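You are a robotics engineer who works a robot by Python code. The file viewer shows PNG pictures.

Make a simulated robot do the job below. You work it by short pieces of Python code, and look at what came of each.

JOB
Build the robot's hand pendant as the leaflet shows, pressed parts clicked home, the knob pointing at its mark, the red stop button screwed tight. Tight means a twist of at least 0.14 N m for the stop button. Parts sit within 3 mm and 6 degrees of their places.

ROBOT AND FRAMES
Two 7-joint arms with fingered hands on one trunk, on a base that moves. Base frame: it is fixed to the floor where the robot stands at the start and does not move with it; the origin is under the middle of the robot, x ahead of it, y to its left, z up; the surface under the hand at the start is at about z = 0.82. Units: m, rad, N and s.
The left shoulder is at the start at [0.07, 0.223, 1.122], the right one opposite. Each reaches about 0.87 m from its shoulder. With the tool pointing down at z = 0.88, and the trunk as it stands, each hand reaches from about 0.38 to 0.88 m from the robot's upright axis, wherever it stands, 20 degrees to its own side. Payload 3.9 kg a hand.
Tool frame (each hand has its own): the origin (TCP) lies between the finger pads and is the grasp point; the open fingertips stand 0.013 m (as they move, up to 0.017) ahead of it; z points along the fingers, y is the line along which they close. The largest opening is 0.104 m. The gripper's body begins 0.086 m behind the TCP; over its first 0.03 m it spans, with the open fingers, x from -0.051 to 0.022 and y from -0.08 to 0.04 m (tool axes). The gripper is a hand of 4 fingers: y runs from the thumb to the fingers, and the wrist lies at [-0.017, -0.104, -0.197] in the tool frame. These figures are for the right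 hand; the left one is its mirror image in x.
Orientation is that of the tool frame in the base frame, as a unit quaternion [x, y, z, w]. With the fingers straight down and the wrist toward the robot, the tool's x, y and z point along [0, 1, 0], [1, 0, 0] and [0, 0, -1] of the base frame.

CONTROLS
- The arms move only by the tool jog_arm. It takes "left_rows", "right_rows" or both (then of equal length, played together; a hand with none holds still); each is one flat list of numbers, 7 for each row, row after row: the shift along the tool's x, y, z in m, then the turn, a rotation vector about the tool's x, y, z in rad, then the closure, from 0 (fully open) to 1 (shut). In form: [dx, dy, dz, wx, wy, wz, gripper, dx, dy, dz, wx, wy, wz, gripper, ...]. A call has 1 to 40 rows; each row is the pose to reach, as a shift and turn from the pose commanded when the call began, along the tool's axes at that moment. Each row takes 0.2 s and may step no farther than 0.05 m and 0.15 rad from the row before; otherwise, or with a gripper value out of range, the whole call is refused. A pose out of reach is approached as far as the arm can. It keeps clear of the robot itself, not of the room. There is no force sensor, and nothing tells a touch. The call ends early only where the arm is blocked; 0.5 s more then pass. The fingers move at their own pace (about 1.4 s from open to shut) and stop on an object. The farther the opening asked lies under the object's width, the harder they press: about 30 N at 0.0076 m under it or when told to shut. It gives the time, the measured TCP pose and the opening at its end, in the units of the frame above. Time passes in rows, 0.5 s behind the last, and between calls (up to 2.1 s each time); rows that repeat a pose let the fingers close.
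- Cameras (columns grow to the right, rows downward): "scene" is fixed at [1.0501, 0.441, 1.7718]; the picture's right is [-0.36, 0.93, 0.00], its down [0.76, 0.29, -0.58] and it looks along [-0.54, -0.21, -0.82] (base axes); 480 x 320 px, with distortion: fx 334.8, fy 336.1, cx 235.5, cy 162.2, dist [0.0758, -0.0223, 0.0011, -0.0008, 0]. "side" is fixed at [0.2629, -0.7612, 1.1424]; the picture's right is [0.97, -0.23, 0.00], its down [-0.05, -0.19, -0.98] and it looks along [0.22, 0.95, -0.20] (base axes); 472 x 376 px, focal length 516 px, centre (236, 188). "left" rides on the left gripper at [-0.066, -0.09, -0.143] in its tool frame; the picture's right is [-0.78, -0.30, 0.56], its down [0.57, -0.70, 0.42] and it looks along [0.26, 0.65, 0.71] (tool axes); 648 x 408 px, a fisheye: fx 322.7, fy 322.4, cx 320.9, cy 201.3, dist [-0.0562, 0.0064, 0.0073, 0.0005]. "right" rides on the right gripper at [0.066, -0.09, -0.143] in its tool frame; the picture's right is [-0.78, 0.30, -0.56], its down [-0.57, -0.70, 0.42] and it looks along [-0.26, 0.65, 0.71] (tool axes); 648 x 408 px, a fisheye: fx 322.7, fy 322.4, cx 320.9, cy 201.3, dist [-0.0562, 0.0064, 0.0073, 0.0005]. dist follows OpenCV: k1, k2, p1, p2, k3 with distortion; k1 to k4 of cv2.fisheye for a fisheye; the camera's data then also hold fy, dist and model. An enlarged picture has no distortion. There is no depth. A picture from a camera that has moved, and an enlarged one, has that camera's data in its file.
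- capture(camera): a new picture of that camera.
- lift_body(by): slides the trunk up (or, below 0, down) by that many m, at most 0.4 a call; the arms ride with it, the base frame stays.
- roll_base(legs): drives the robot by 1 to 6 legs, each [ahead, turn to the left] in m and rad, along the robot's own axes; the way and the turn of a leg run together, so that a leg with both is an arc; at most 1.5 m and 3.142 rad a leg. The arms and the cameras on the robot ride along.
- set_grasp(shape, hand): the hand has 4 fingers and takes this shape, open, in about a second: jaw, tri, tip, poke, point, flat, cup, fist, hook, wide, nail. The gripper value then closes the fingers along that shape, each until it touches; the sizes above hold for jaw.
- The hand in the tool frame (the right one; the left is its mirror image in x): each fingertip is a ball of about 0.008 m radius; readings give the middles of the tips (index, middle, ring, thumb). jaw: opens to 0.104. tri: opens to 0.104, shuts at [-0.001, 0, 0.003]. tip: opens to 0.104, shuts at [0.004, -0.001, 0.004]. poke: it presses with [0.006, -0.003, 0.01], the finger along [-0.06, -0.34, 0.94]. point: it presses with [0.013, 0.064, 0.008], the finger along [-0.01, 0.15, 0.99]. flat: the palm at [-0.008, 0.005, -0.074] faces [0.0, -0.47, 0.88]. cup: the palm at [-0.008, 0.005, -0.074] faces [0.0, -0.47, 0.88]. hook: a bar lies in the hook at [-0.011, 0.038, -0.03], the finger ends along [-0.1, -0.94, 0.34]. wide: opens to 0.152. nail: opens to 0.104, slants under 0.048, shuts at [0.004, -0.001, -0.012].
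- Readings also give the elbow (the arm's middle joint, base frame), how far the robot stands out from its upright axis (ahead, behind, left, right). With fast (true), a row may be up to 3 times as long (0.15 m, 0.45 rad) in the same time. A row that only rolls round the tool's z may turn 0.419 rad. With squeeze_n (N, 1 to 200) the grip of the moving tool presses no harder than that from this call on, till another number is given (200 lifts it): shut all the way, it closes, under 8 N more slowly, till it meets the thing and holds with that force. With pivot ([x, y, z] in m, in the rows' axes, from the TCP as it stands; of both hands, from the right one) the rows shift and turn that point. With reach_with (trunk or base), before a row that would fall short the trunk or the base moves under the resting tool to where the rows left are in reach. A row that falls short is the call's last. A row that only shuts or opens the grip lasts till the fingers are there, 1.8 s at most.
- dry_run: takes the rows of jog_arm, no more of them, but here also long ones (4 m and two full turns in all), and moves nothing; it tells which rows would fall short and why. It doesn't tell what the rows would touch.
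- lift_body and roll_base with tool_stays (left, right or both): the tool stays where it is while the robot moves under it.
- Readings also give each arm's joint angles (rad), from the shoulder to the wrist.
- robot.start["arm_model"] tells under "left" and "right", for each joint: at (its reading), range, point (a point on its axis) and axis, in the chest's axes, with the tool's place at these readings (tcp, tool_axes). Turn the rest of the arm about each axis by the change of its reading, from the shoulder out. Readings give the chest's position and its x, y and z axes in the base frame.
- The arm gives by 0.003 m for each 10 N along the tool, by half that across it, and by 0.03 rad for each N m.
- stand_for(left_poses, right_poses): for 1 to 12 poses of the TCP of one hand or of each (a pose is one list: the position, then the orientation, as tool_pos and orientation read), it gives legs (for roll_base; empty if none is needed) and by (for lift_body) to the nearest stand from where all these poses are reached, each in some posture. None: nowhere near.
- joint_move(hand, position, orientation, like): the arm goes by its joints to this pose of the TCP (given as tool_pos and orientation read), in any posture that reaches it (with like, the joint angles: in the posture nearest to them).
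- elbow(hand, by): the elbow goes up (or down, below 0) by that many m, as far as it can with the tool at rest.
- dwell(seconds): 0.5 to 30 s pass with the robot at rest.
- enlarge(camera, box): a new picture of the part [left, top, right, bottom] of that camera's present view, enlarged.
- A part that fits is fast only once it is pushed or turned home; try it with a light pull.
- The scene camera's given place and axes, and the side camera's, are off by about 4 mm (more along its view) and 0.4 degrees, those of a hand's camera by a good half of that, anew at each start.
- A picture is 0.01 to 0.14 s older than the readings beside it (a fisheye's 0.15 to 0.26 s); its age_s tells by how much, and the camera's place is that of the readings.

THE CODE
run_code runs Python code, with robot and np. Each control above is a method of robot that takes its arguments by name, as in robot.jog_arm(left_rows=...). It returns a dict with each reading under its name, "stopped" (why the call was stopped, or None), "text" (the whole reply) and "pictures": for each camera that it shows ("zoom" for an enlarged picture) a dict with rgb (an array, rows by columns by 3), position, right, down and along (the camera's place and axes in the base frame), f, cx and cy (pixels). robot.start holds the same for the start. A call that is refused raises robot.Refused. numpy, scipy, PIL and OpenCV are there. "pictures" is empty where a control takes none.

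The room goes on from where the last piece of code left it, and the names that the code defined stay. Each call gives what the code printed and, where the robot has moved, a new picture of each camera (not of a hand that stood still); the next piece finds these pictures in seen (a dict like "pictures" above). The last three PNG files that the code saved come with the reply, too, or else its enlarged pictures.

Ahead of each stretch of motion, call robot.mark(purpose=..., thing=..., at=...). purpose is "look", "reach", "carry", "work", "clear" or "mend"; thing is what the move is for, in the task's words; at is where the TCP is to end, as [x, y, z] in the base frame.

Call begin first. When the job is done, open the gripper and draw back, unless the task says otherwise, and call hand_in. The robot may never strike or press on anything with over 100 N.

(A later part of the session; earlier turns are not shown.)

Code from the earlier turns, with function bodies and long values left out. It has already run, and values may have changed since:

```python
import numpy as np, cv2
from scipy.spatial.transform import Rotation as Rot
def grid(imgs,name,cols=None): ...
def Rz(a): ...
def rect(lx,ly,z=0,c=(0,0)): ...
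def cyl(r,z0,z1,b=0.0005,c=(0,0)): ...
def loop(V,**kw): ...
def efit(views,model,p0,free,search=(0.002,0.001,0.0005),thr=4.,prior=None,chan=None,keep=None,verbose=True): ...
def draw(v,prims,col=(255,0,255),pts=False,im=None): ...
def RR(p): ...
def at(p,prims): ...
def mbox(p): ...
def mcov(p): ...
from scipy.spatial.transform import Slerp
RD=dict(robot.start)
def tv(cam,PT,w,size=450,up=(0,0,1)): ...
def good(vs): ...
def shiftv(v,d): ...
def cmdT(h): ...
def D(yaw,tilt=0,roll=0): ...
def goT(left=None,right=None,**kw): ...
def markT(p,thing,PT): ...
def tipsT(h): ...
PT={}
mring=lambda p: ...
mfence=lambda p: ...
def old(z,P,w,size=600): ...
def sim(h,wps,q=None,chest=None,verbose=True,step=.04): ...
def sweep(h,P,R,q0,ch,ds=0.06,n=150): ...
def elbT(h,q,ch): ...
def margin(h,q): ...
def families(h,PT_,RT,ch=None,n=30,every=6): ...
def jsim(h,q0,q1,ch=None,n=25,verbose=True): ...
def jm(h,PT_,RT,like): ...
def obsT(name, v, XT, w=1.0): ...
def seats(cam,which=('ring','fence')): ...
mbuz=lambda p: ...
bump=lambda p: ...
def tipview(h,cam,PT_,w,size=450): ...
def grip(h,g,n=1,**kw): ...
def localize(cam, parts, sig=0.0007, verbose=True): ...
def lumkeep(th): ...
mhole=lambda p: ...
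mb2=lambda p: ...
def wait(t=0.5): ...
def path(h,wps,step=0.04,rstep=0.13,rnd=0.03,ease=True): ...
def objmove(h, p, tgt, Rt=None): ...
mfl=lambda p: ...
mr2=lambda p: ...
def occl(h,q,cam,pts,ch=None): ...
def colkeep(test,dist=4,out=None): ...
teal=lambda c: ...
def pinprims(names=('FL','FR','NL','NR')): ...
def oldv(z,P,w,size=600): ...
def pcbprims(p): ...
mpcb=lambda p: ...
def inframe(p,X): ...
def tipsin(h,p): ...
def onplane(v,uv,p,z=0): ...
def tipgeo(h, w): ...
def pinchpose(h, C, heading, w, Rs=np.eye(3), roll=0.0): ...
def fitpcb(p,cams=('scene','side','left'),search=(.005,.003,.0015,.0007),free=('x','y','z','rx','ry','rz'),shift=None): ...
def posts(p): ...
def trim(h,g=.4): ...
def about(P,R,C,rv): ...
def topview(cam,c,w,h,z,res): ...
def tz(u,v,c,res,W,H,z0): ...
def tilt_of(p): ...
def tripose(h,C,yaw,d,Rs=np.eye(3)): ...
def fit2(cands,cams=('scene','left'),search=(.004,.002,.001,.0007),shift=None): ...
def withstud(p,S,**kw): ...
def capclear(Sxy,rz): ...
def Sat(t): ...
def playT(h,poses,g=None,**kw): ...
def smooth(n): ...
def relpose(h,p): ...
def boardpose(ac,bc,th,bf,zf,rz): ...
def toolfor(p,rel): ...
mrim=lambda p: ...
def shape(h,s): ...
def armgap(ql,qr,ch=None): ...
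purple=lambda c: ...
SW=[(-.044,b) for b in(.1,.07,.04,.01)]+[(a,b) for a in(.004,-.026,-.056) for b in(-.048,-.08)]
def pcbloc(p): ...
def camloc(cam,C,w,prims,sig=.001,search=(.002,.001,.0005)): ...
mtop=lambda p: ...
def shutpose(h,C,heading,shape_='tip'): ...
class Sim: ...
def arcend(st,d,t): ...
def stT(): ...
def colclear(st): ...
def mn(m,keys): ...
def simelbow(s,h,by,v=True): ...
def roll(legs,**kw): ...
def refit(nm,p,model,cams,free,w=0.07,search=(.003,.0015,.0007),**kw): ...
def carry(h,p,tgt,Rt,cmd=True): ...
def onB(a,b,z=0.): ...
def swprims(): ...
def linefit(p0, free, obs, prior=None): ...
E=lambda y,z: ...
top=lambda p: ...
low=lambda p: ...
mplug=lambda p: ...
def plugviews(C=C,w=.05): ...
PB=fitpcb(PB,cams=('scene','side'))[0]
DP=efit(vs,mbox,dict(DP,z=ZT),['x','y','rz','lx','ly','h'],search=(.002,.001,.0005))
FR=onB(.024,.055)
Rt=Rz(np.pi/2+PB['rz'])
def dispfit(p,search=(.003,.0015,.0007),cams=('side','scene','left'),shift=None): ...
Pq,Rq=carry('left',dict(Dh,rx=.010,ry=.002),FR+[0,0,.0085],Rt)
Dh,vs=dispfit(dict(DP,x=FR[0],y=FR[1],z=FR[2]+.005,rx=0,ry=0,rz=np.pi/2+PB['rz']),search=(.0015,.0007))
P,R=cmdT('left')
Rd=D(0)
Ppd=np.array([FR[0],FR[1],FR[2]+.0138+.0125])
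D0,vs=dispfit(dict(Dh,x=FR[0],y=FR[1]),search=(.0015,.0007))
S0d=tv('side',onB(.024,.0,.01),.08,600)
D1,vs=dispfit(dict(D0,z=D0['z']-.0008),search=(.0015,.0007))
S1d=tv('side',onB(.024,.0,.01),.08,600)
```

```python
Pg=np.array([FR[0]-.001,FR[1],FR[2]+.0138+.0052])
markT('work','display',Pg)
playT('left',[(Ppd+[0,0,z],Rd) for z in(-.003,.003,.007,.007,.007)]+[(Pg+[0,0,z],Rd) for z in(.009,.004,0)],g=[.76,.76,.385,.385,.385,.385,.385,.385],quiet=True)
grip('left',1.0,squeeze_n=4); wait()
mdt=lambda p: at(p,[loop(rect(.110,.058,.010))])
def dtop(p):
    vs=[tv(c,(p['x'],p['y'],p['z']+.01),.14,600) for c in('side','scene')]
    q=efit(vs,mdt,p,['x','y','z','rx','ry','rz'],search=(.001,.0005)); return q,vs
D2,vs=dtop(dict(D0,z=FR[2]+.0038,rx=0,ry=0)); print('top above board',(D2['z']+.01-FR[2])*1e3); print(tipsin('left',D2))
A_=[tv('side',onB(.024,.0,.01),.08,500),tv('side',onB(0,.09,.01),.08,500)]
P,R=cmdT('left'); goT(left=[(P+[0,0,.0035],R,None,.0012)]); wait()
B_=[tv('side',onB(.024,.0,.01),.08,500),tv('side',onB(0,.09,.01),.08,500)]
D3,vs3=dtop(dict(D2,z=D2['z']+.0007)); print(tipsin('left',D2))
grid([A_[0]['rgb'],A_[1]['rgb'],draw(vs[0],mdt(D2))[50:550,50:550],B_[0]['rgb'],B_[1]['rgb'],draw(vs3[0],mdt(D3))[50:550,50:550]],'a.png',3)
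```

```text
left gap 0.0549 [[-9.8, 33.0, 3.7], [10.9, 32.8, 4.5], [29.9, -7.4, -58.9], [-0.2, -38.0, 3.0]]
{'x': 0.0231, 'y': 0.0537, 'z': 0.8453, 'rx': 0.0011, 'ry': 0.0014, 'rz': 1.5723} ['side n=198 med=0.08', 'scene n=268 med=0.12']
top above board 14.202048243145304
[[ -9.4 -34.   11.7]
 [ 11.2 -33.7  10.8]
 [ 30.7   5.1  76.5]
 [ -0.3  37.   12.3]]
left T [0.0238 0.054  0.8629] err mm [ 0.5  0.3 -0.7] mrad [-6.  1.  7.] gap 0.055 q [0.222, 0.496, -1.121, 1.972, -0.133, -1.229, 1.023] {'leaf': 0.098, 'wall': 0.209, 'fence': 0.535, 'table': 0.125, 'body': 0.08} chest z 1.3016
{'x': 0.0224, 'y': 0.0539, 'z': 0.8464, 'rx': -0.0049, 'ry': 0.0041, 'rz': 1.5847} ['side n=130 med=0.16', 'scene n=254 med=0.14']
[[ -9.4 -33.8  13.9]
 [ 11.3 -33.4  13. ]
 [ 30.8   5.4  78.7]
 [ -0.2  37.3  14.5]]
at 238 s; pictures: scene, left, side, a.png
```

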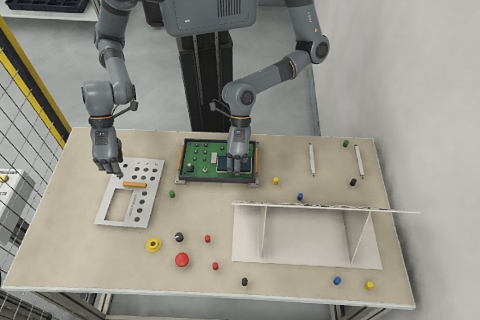

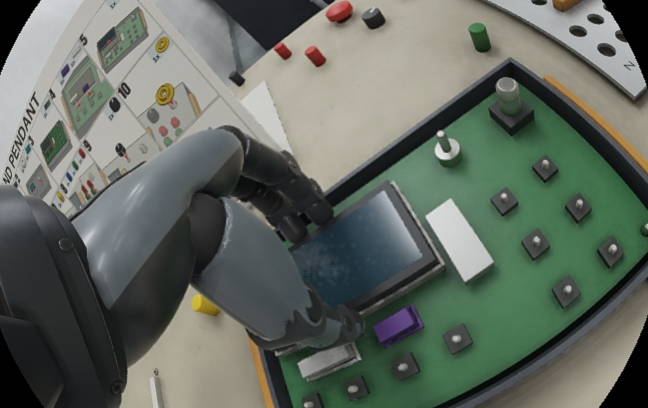

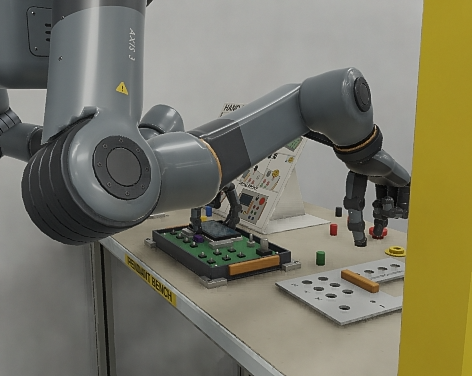

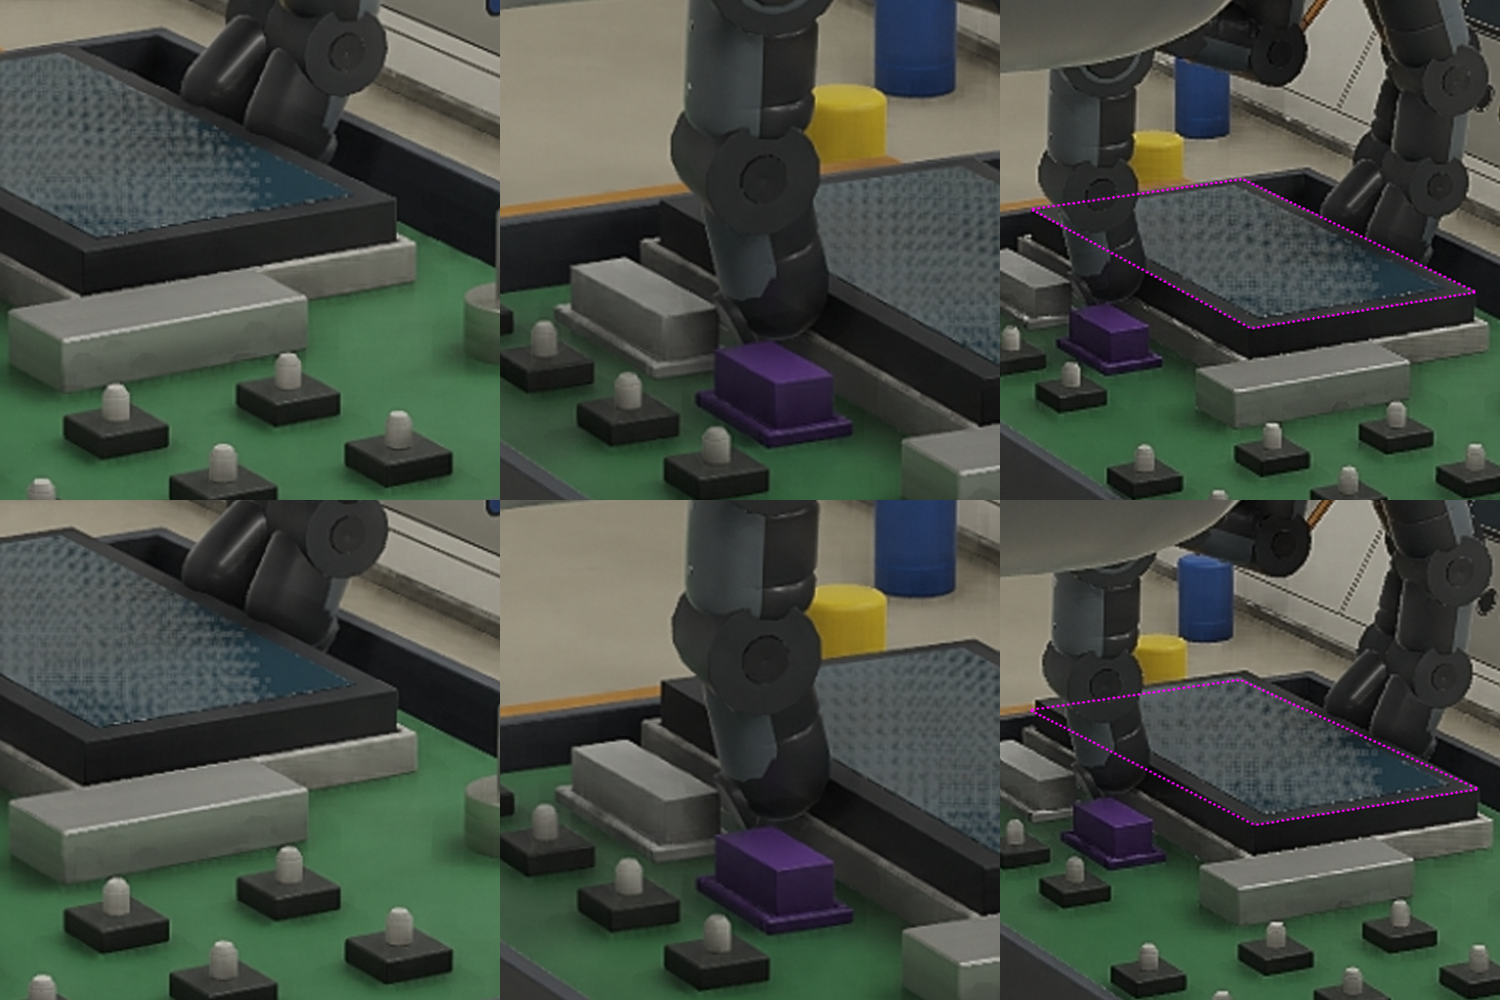

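```python
P,R=cmdT('left'); d=np.array([.0010,.0015,0])
playT('left',[(P+d*.6+[0,0,-.001],R),(P+d+[0,0,-.0022],R),(P+d+[0,0,-.0036],R)],g=[1.]*3); wait()
def mpcb2(p):
    pr=[loop(rect(.044,.018,.0092,(0,-.015))),loop(rect(.110,.058,.0142,(0,0))@Rz(np.pi/2).T+[.0238,.055,0])]
    pr+=[loop(rect(.012,.012,.0035,c)) for c in SW]+[cyl(.007,.012,.030,.002,(.046,-.090))]
    return at(p,pr)
def boardfit(p,cams=('scene','side'),free=('x','y','z','rx','ry','rz'),search=(.002,.001,.0005)):
    vs=good([tv(c,onB(0,b),.17,700) for c in cams for b in(-.06,.06)])
    q=efit(vs,mpcb2,p,list(free),search=search); return q,vs
PBp,vs=boardfit(PB)
grid([draw(v,mpcb2(PBp)) for v in vs],'a.png',2)
```

```text
left T [0.0245 0.0546 0.8597] err mm [ 0.2 -0.6 -0.3] mrad [-4. -1.  7.] gap 0.055 q [0.22, 0.496, -1.121, 1.963, -0.134, -1.216, 1.023] {'leaf': 0.097, 'wall': 0.21, 'fence': 0.536, 'table': 0.122, 'body': 0.081} chest z 1.3017
{'x': -0.0001, 'y': -0.0001, 'z': 0.8412, 'rx': -0.0015, 'ry': 0.0047, 'rz': -0.0014} ['scene n=564 med=0.15', 'scene n=422 med=0.19', 'side n=570 med=0.17', 'side n=626 med=0.16']
at 240 s; pictures: scene, side, a.png
```

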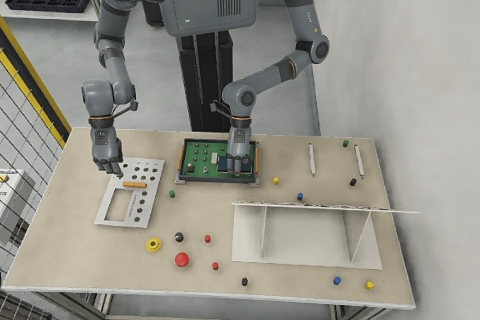

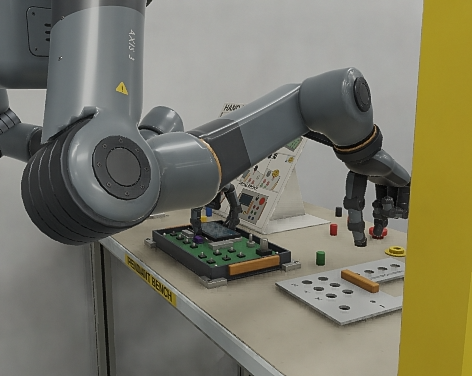

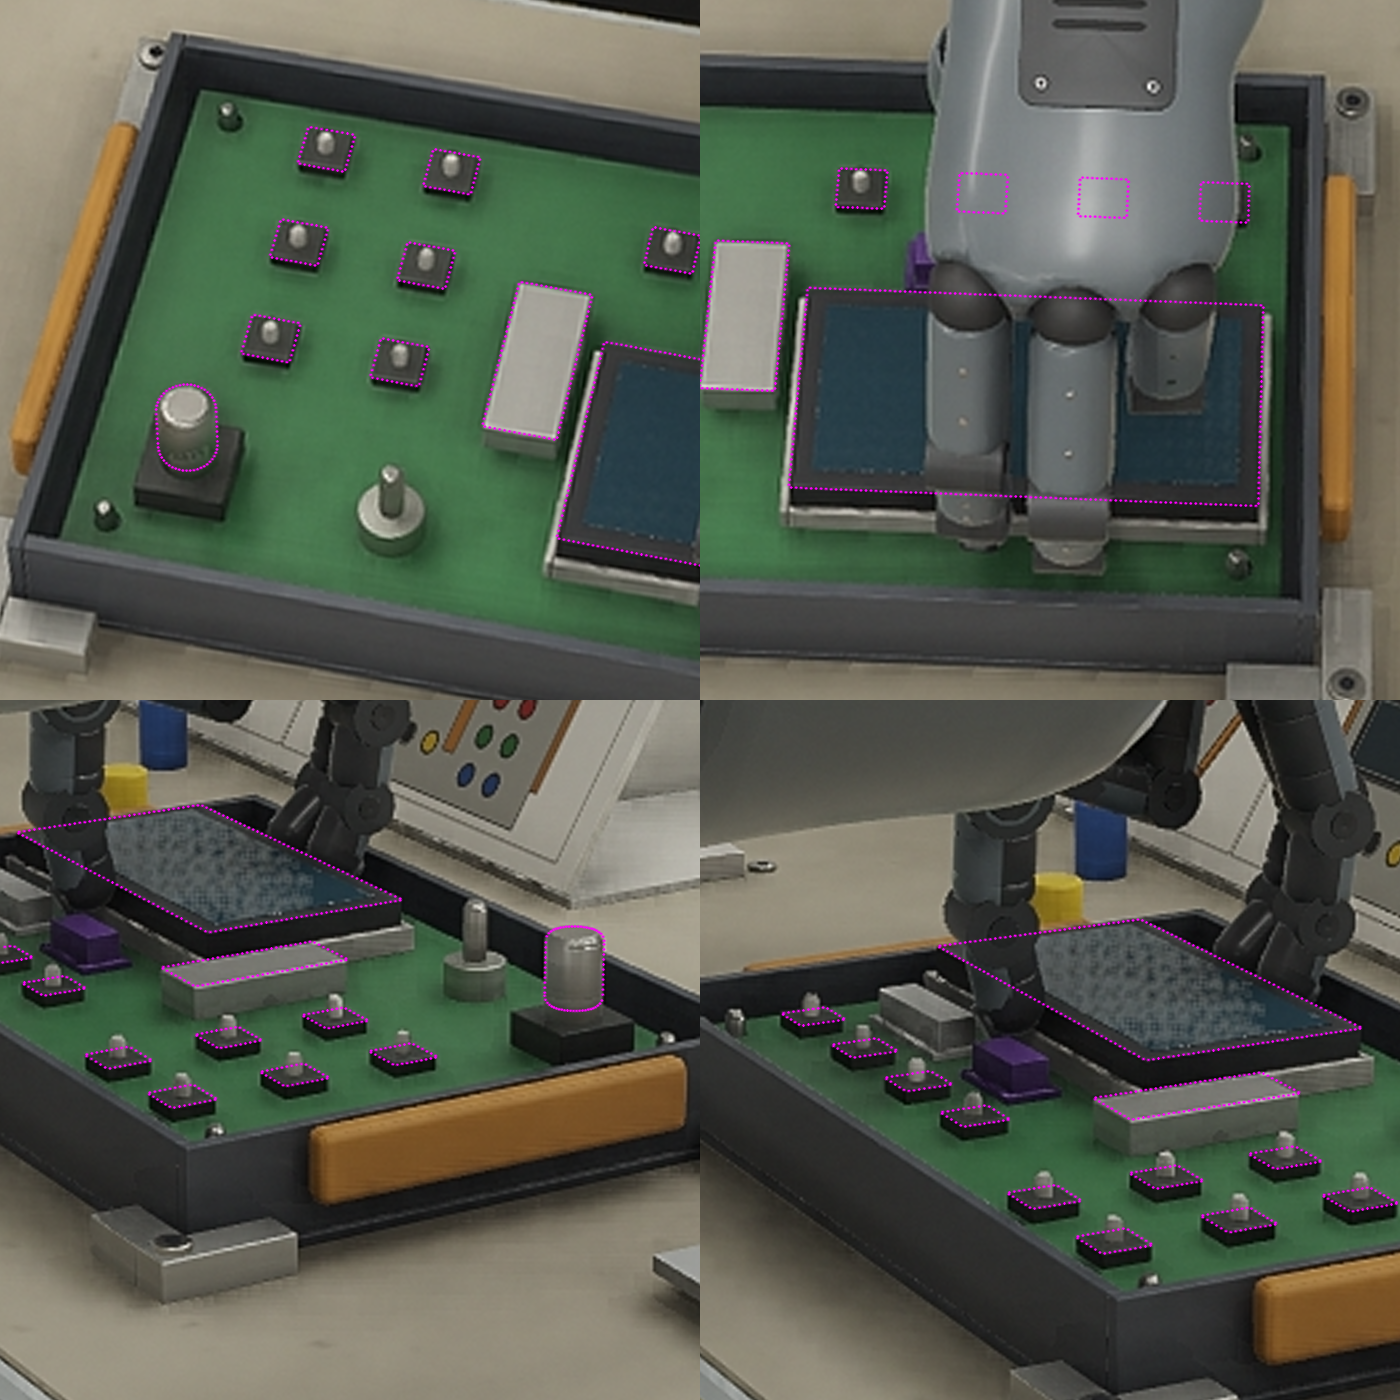

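```python
P,R=cmdT('left')
LP=np.array([0.0,0.27,0.935])
wl=[(P+[0,0,.012],R,None,.008),(P+[0,.01,.055],R),(LP,D(-20))]
s1=Sim(); m=s1.jog('left',[w[:2] for w in wl]); print(m)
markT('clear','display',LP)
playT('left',[(P,R),(P,R)],g=[.365,.365],quiet=True)
goT(left=wl); wait()
PBp,vs=boardfit(PBp)
CV=dict(PT['cover']); C=(CV['x'],CV['y'],CV['z'])
vs=good([tv('scene',C,.32,700),tv('side',C,.3,700),tv('right',C,.3,700)])
CV=efit(vs,mcov,CV,['x','y','z','rz'],search=(.002,.001,.0005))
grid([draw(v,mcov(CV)) for v in vs]+[tv('side',(0.06,-.27,.826),.12,700)['rgb']],'a.png',2)
```

```text
jog left q=[0.14, 1.27, -0.7, 2.26, 0.74, -0.75, 0.39] elb=[-0.41  0.45  1.2 ] {'l.wall': 0.068, 'r.lim': 0.19}
{'l.leaf': 0.102, 'l.wall': 0.068, 'l.fence': 0.536, 'l.table': 0.134, 'l.body': 0.071, 'l.lim': 0.23, 'r.leaf': 0.325, 'r.wall': 0.781, 'r.fence': 0.142, 'r.table': 0.169, 'r.body': 0.125, 'r.lim': 0.19, 'arms': 0.195, 'col': 0.263, 'err': 9}
left T [-0.0006  0.2717  0.9334] err mm [-0.6  1.7 -1.6] mrad [-4. -2.  0.] gap 0.068 q [0.136, 1.285, -0.698, 2.26, 0.745, -0.733, 0.4] {'leaf': 0.146, 'wall': 0.066, 'fence': 0.708, 'table': 0.213, 'body': 0.194} chest z 1.3017
{'x': -0.0002, 'y': -0.0001, 'z': 0.8413, 'rx': -0.0007, 'ry': 0.0045, 'rz': -0.0001} ['scene n=565 med=0.15', 'scene n=588 med=0.17', 'side n=615 med=0.16', 'side n=667 med=0.14']
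{'x': 0.1239, 'y': -0.2715, 'z': 0.8302, 'rz': -1.612} ['scene n=1030 med=0.21', 'side n=764 med=0.14', 'right n=926 med=0.59']
at 244 s; pictures: scene, left, side, a.png
```

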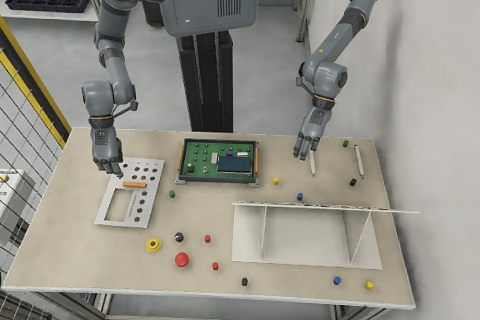

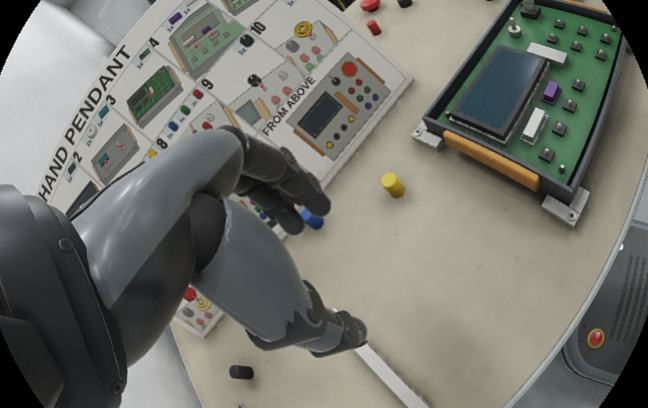

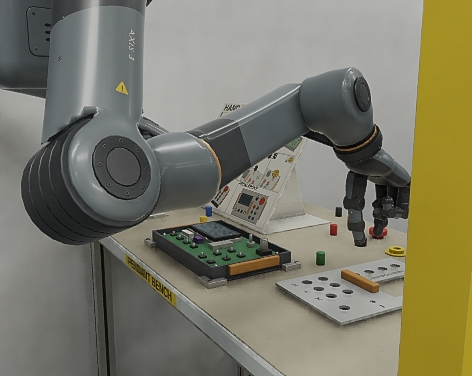

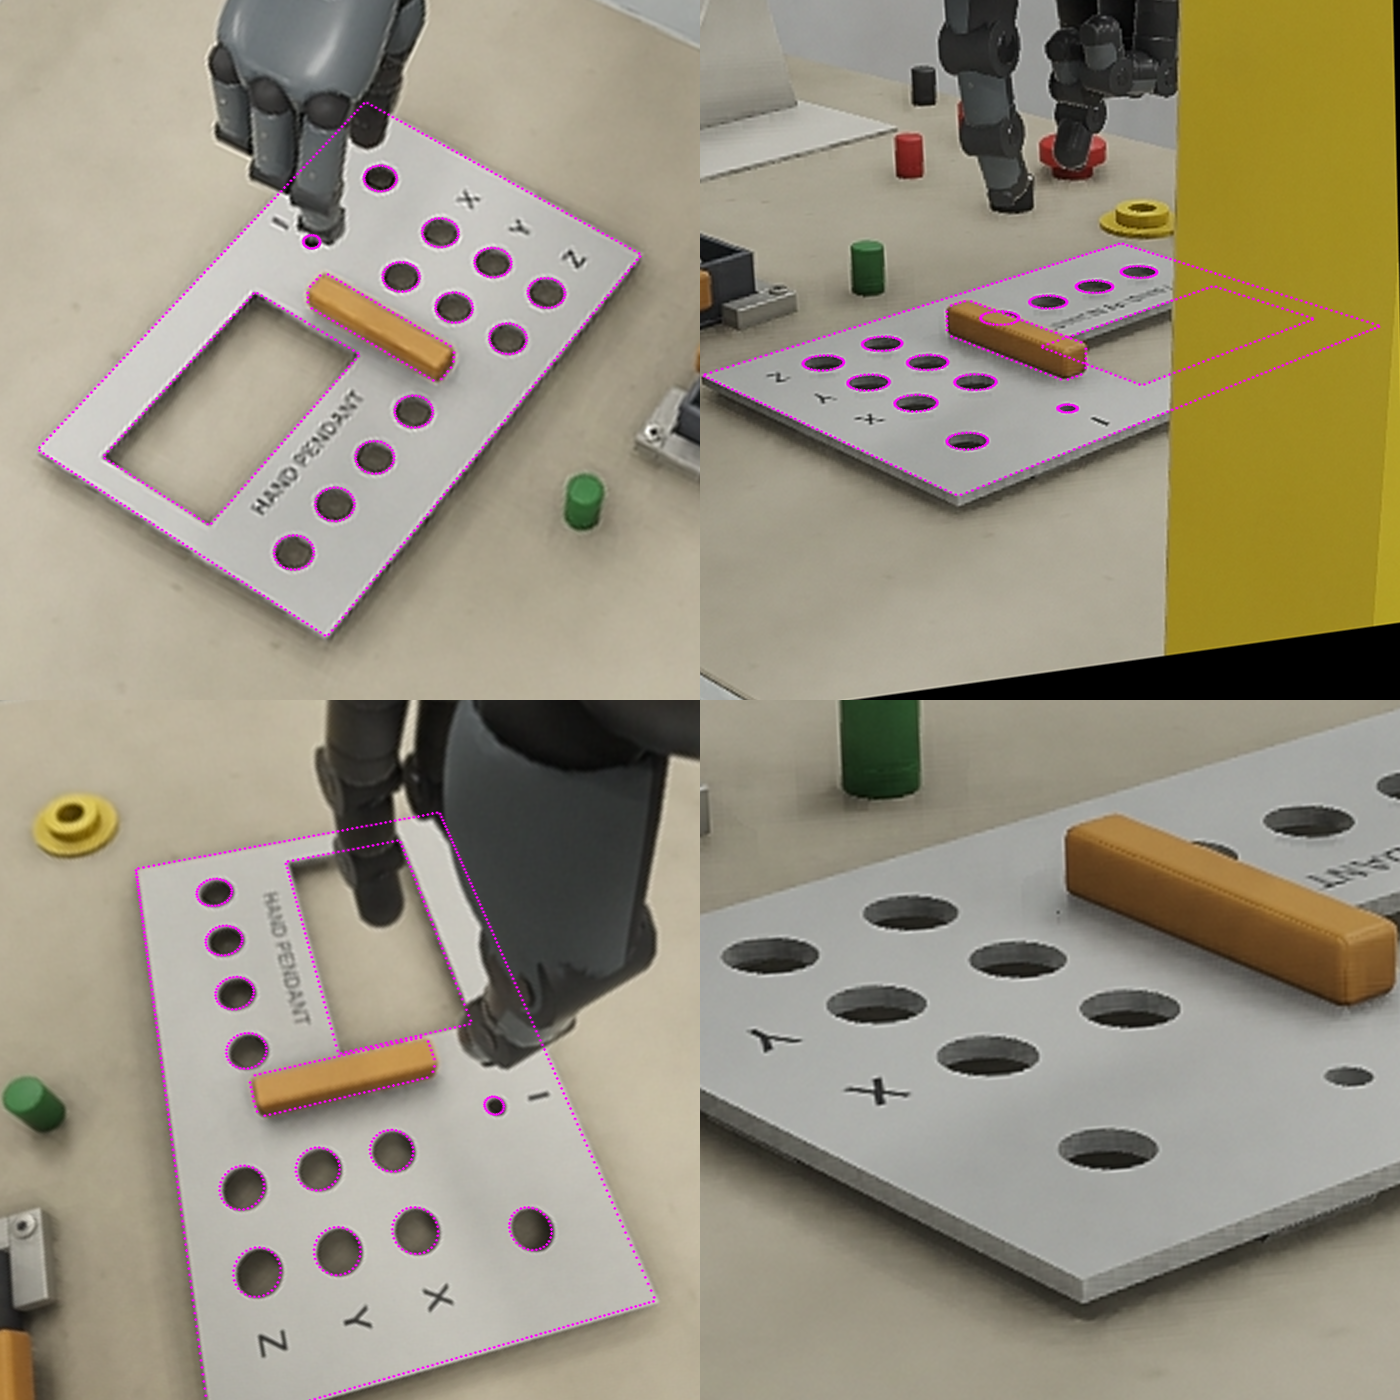

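```python
PB.update({k:PBp[k] for k in('x','y','rz')}); PB['z']=.8411
CV['x']=.1236; CV['y']=-.2709
def onC(p,a,b,z=0.): return RR(p)@np.array([a,b,z])+[p['x'],p['y'],p['z']]
GC=onC(CV,-.0035,-.015,.0142); RC=D(np.degrees(CV['rz'])+90)
wr=[(GC+[0,0,.03],RC,.70,.025),(GC,RC,.70,.012)]
s1=Sim(); m=s1.jog('right',[w[:2] for w in wr])
m=s1.jog('right',[(GC+[0,0,.075],RC),((.03,-.11,.915),D(60)),((-.0035,-.015,.91),D(90)),((-.0035,-.015,.869),D(90))]); print(m)
print(occl('right',s1.q['right'],'side',np.array([[.046,-.09,.86],[-.08,-.125,.855],[.08,-.125,.855],[-.08,.125,.855]])))
markT('reach','cover',GC)
shape('right','tri')
goT(right=wr); wait()
print(tipsin('right',CV))
C=onC(CV,-.0035,-.015,.007)
grid([draw(v,mcov(CV)) for v in good([tv(c,C,.11,500) for c in('right','side','scene')])],'a.png',3)
```

```text
jog right q=[-0.47, 0.26, -0.11, 2.08, -0.08, -1.02, 0.51] elb=[-0.34 -0.35  1.04] {'l.wall': 0.067}
jog right q=[-0.06, 0.64, -0.66, 2.2, 0.74, -1.13, -0.48] elb=[-0.2  -0.4   1.06] {'l.wall': 0.067, 'r.lim': 0.1}
{'l.leaf': 0.146, 'l.wall': 0.067, 'l.fence': 0.707, 'l.table': 0.213, 'l.body': 0.194, 'l.lim': 0.25, 'r.leaf': 0.133, 'r.wall': 0.544, 'r.fence': 0.076, 'r.table': 0.135, 'r.body': 0.094, 'r.lim': 0.1, 'arms': 0.197, 'col': 0.263, 'err': 9}
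[0.006, 0.024, 0.022, 0.027]
right T [ 0.11   -0.2687  0.8436] err mm [ 1.2 -1.9 -0.8] mrad [ 2.  1. -1.] gap 0.0315 q [-0.452, 0.262, -0.106, 2.075, -0.075, -1.021, 0.504] {'leaf': 0.303, 'wall': 0.757, 'fence': 0.184, 'table': 0.119, 'body': 0.091} chest z 1.3017
[[-10.7   9.2   9.2]
 [  9.3   8.9   9. ]
 [ 28.6 -20.7  68.5]
 [ -1.8 -37.   10.1]]
at 247 s; pictures: scene, right, side, a.png
```

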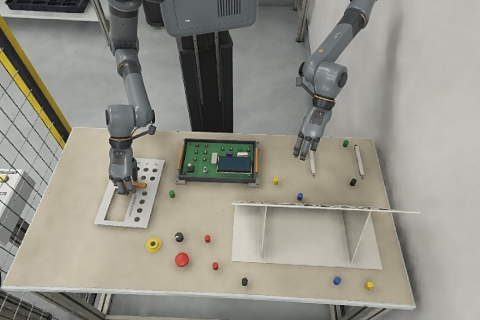

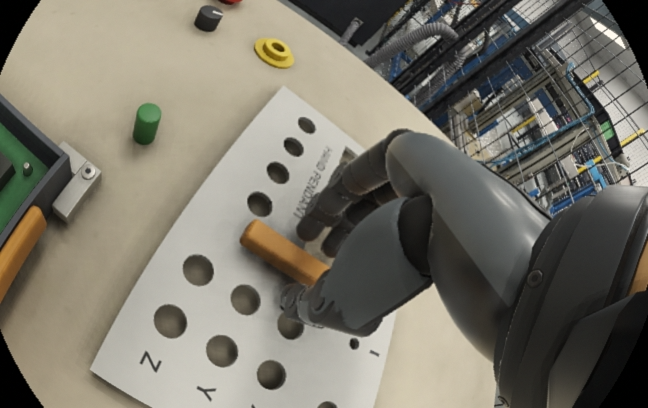

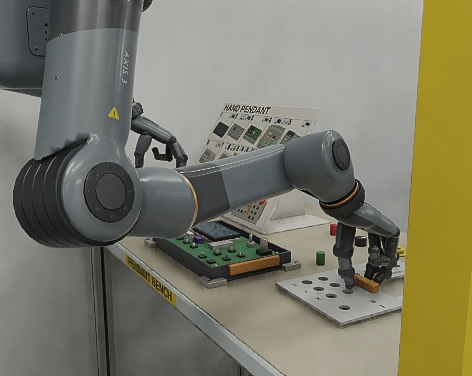

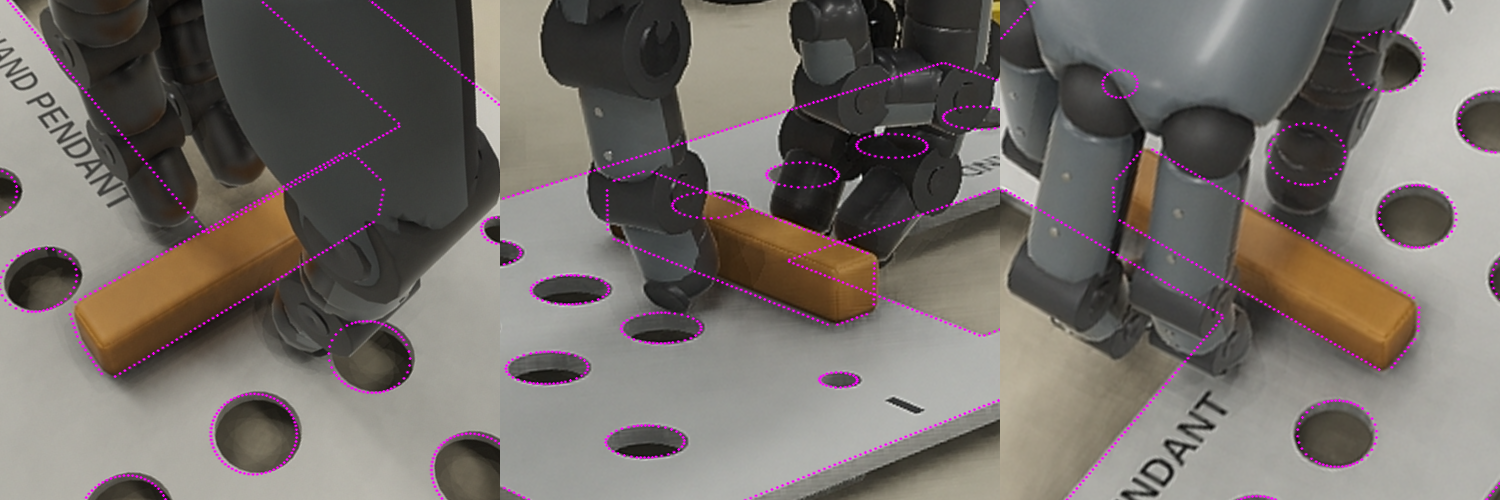

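```python
P,R=cmdT('right'); P1=P+[-.0011,.0012,.0012]
playT('right',[(P1,R)],g=[.74],quiet=True)
grip('right',1.0,squeeze_n=16); print(tipsin('right',CV))
markT('carry','cover',(-.0035,-.015,.869))
goT(right=[(P1+[0,0,.004],R,None,.002),(P1+[0,0,.022],R,None,.008)]); wait()
print(RD['right_fingertips'],RD['right_finger_gap'])
def covfit(p,cams=('scene','side'),search=(.004,.002,.001,.0005),free=('x','y','z','rx','ry','rz'),shifts={},keep=None):
    vs=[]
    for c in cams:
        for b in(-.06,.06):
            v=tv(c,onC(p,0,b),.2,700)
            if not v.get('bad'): vs.append(shiftv(v,shifts.get(c,(0,0,0))))
    q=efit(vs,mcov,p,list(free),search=search,keep=keep); return q,vs
CH,vs=covfit(dict(CV,z=CV['z']+.022))
grid([draw(v,mcov(CH)) for v in vs],'a.png',2)
```

```text
right gap 0.0108 [[8.1, 11.4, 4.3], [-11.4, 11.1, 3.2], [-29.8, -6.4, -58.1], [0.9, -14.7, 1.7]]
[[-12.   -4.3   9.3]
 [  7.5  -4.6  10.4]
 [ 25.8 -22.   71.7]
 [ -4.8 -30.4  11.9]]
right T [ 0.1095 -0.2654  0.8666] err mm [ 1.9  0.2 -1. ] mrad [ 0.  3. -1.] gap 0.0097 q [-0.45, 0.272, -0.099, 2.143, -0.061, -1.091, 0.497] {'leaf': 0.303, 'wall': 0.755, 'fence': 0.18, 'table': 0.133, 'body': 0.094} chest z 1.3017
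[[0.0081, 0.0114, 0.0043], [-0.0115, 0.0119, 0.0041], [-0.0306, -0.0043, -0.0635], [0.0009, -0.0147, 0.0017]] 0.0097
{'x': 0.1236, 'y': -0.2712, 'z': 0.8524, 'rx': -0.0159, 'ry': 0.0262, 'rz': -1.6234} ['scene n=743 med=0.17', 'scene n=916 med=0.17', 'side n=787 med=0.13', 'side n=526 med=0.11']
at 252 s; pictures: scene, right, side, a.png
```

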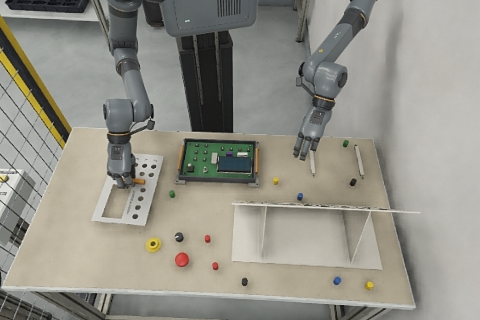

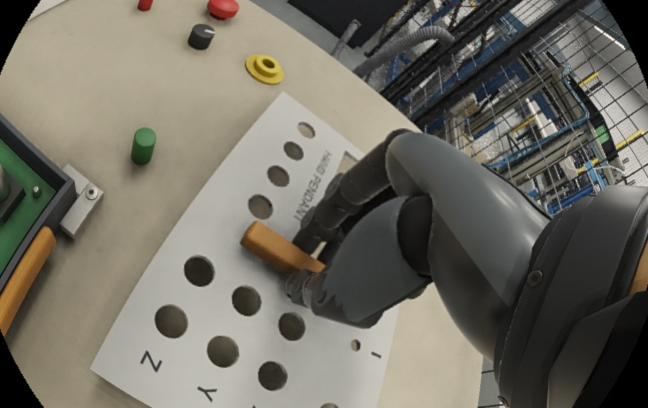

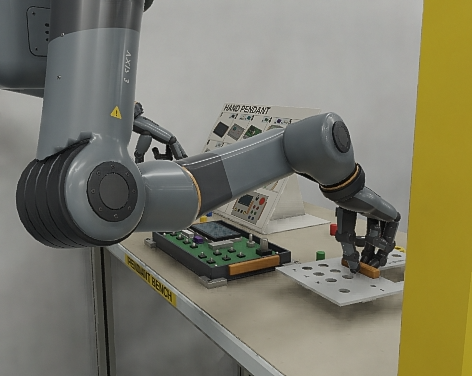

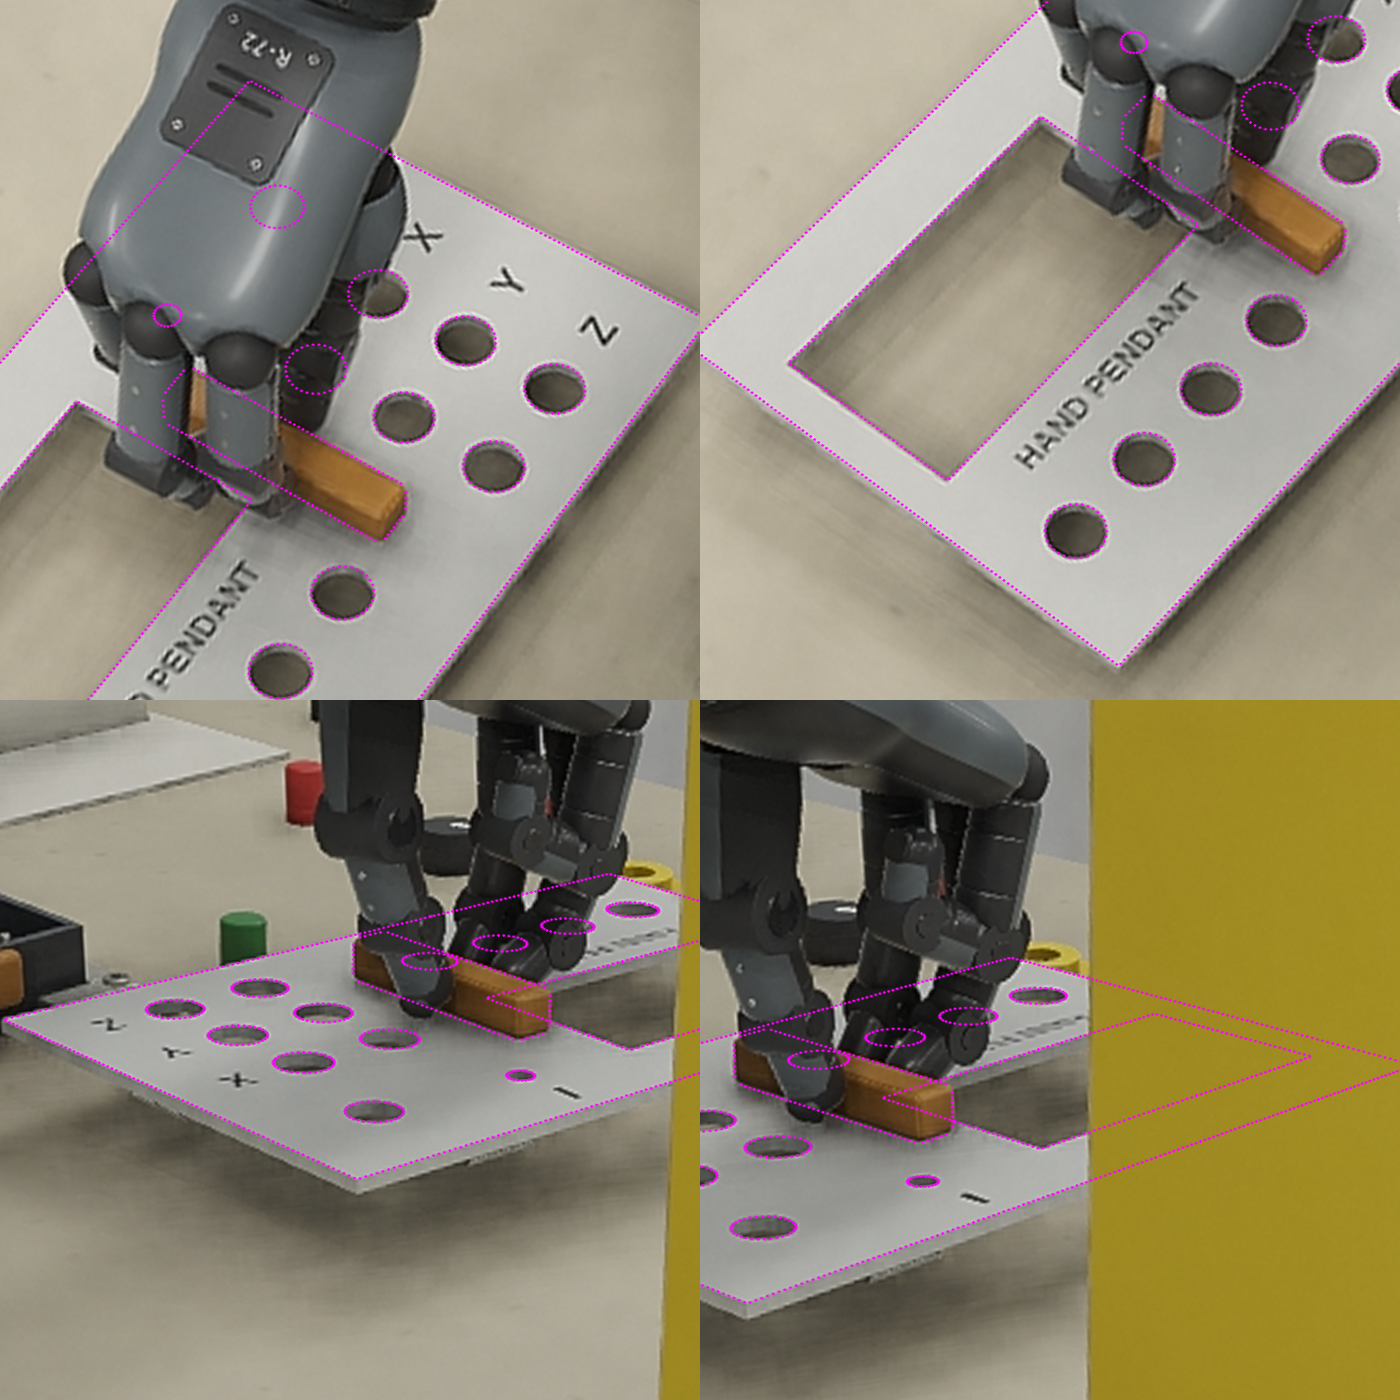

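```python
mtray=lambda p: at(p,[loop(rect(p['lx'],p['ly'])),loop(rect(p['lx']-2*p['t'],p['ly']-2*p['t']))])
vs=good([tv(c,(0,b,.851),.2,700) for c in('scene','side') for b in(-.06,.06)])
TRY=efit(vs,mtray,dict(x=.0004,y=.0003,z=.8511,rz=0,rx=0,ry=0,lx=.16,ly=.25,t=.003),['x','y','z','rz','rx','ry'],search=(.001,.0005))
ims=[draw(v,mtray(TRY)) for v in vs]
mstud=lambda p: at(p,[cyl(p['r'],p['z0'],p['h'],p['b'])])
for nm,c,r_,h,z0,b in(('stud',(.046,-.090),.007,.030,.011,.002),('shaft',(.050,-.040),.003,.024,.009,.0012)):
    X=onB(*c); v2=[tv(k,X+[0,0,.018],.05,350) for k in('scene','side')]
    q=efit(v2,mstud,dict(x=X[0],y=X[1],z=X[2],r=r_,h=h,z0=z0,b=b),['x','y','h'],search=(.001,.0005)); print(nm,X.round(4))
    ims.append(np.vstack([np.hstack([draw(v,mstud(q)) for v in v2]),np.hstack([v['rgb'] for v in v2])]))
grid(ims,'a.png',3)
```

```text
{'x': -0.0002, 'y': 0.0, 'z': 0.851, 'rz': 0.0011, 'rx': -0.0005, 'ry': 0.0023} ['scene n=784 med=0.24', 'scene n=698 med=0.28', 'side n=661 med=0.17', 'side n=607 med=0.13']
{'x': 0.0457, 'y': -0.09, 'h': 0.0304} ['scene n=48 med=0.08', 'side n=82 med=0.04']
stud [ 0.0457 -0.0901  0.8409]
{'x': 0.0497, 'y': -0.0399, 'h': 0.0235} ['scene n=68 med=0.09', 'side n=84 med=0.03']
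shaft [ 0.0498 -0.0401  0.8409]
at 252 s; pictures: none, as the robot has not moved
```

```python
CT=dict(CV,x=-.0002,y=0.,z=.8551,rx=0.,ry=.002,rz=.0005)
Pq,Rq=carry('right',CH,onC(CT,0,0,.0245),RR(CT),cmd=False); P,R=cmdT('right')
Rm=Slerp([0,1],Rot.from_matrix([R,Rq]))
wr=[(np.array([P[0]-.01,P[1]+.01,.912]),Rm(.05).as_matrix(),None,.02),(Pq+[0.003,-.008,.02],Rq,None,.03),(Pq,Rq,None,.008)]
s1=Sim(); m=s1.jog('right',[w[:2] for w in wr]); print(m)
goT(right=wr,rstep=.11); wait()
CH,vs=covfit(dict(CT,z=CT['z']+.0245))
grid([draw(v,mcov(CH)) for v in vs],'a.png',2)
```

```text
jog right q=[-0.05, 0.66, -0.62, 2.26, 0.81, -1.17, -0.46] elb=[-0.19 -0.41  1.06] {'l.wall': 0.067, 'r.lim': 0.12}
{'l.leaf': 0.145, 'l.wall': 0.067, 'l.fence': 0.707, 'l.table': 0.213, 'l.body': 0.194, 'l.lim': 0.26, 'r.leaf': 0.146, 'r.wall': 0.544, 'r.fence': 0.074, 'r.table': 0.143, 'r.body': 0.098, 'r.lim': 0.12, 'arms': 0.199, 'col': 0.263, 'err': 9}
right T [-0.0042 -0.0138  0.8934] err mm [ 0.8  0.7 -0.1] mrad [-5.  0. -0.] gap 0.0096 q [-0.037, 0.651, -0.618, 2.246, 0.81, -1.182, -0.468] {'leaf': 0.145, 'wall': 0.545, 'fence': 0.098, 'table': 0.143, 'body': 0.107} chest z 1.3025
{'x': 0.0018, 'y': -0.0004, 'z': 0.8792, 'rx': -0.0094, 'ry': 0.0008, 'rz': 0.0017} ['scene n=665 med=0.21', 'scene n=807 med=0.13', 'side n=807 med=0.11', 'side n=884 med=0.11']
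at 257 s; pictures: scene, right, side, a.png
```

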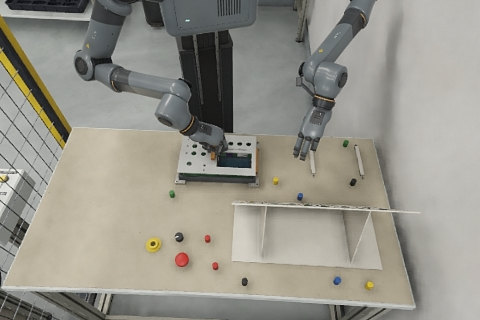

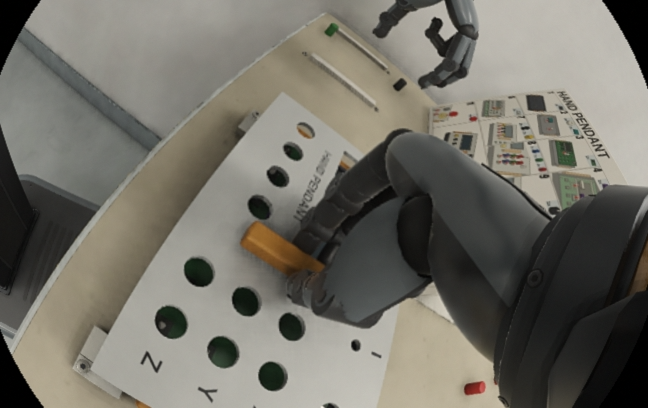

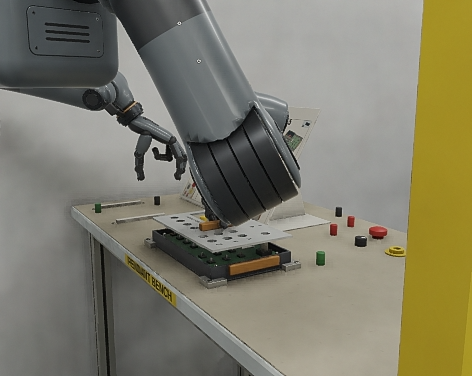

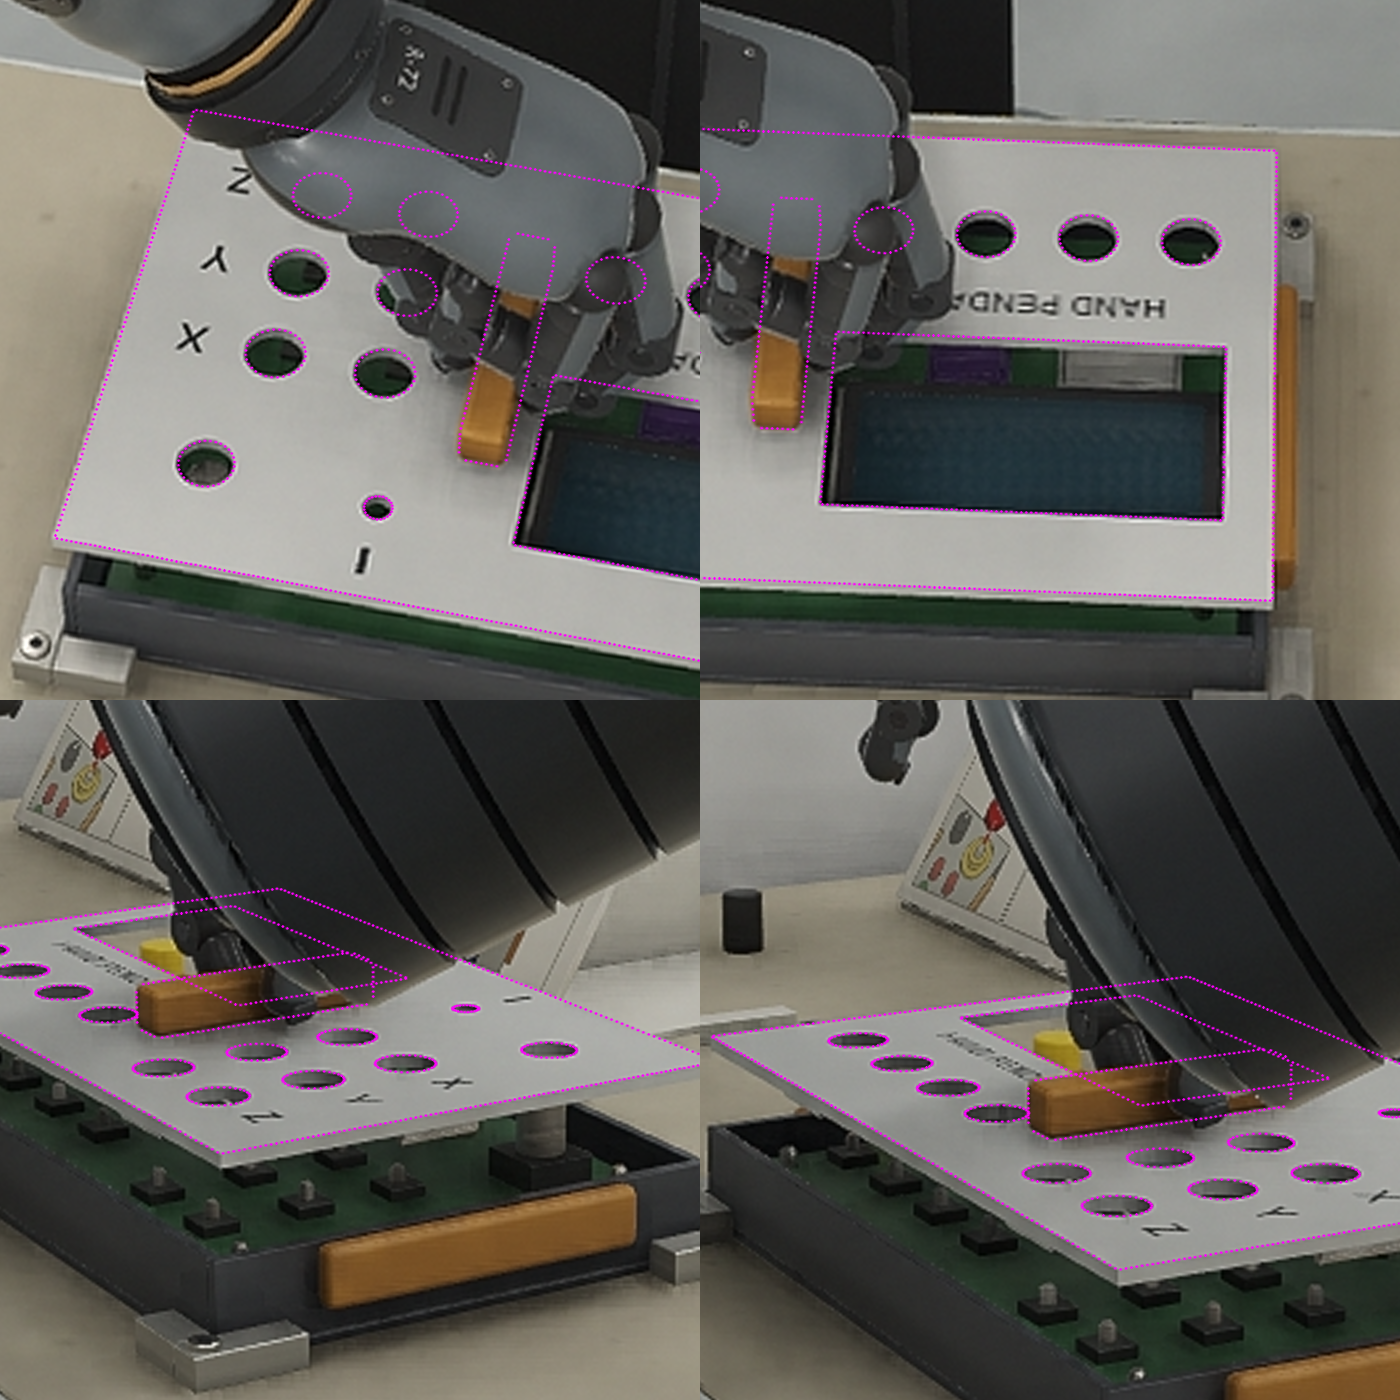

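```python
Pq,Rq=carry('right',CH,onC(CT,0,0,.0225),RR(CT))
goT(right=[(Pq,Rq,None,.002),(Pq+[0,0,-.0045],Rq,None,.0025)]); wait()
CH,vs=covfit(dict(CT,z=CT['z']+.018),search=(.002,.001,.0005))
grid([draw(v,mcov(CH)) for v in vs],'a.png',2)
```

```text
right T [-0.0044 -0.015   0.8868] err mm [ 2.4 -0.7 -0.5] mrad [-7. -0.  3.] gap 0.0099 q [-0.051, 0.651, -0.621, 2.236, 0.81, -1.157, -0.483] {'leaf': 0.144, 'wall': 0.546, 'fence': 0.097, 'table': 0.144, 'body': 0.106} chest z 1.3025
{'x': -0.0003, 'y': -0.0009, 'z': 0.8722, 'rx': -0.0011, 'ry': 0.0016, 'rz': 0.0018} ['scene n=671 med=0.18', 'scene n=797 med=0.14', 'side n=838 med=0.12', 'side n=936 med=0.11']
at 259 s; pictures: scene, right, side, a.png
```

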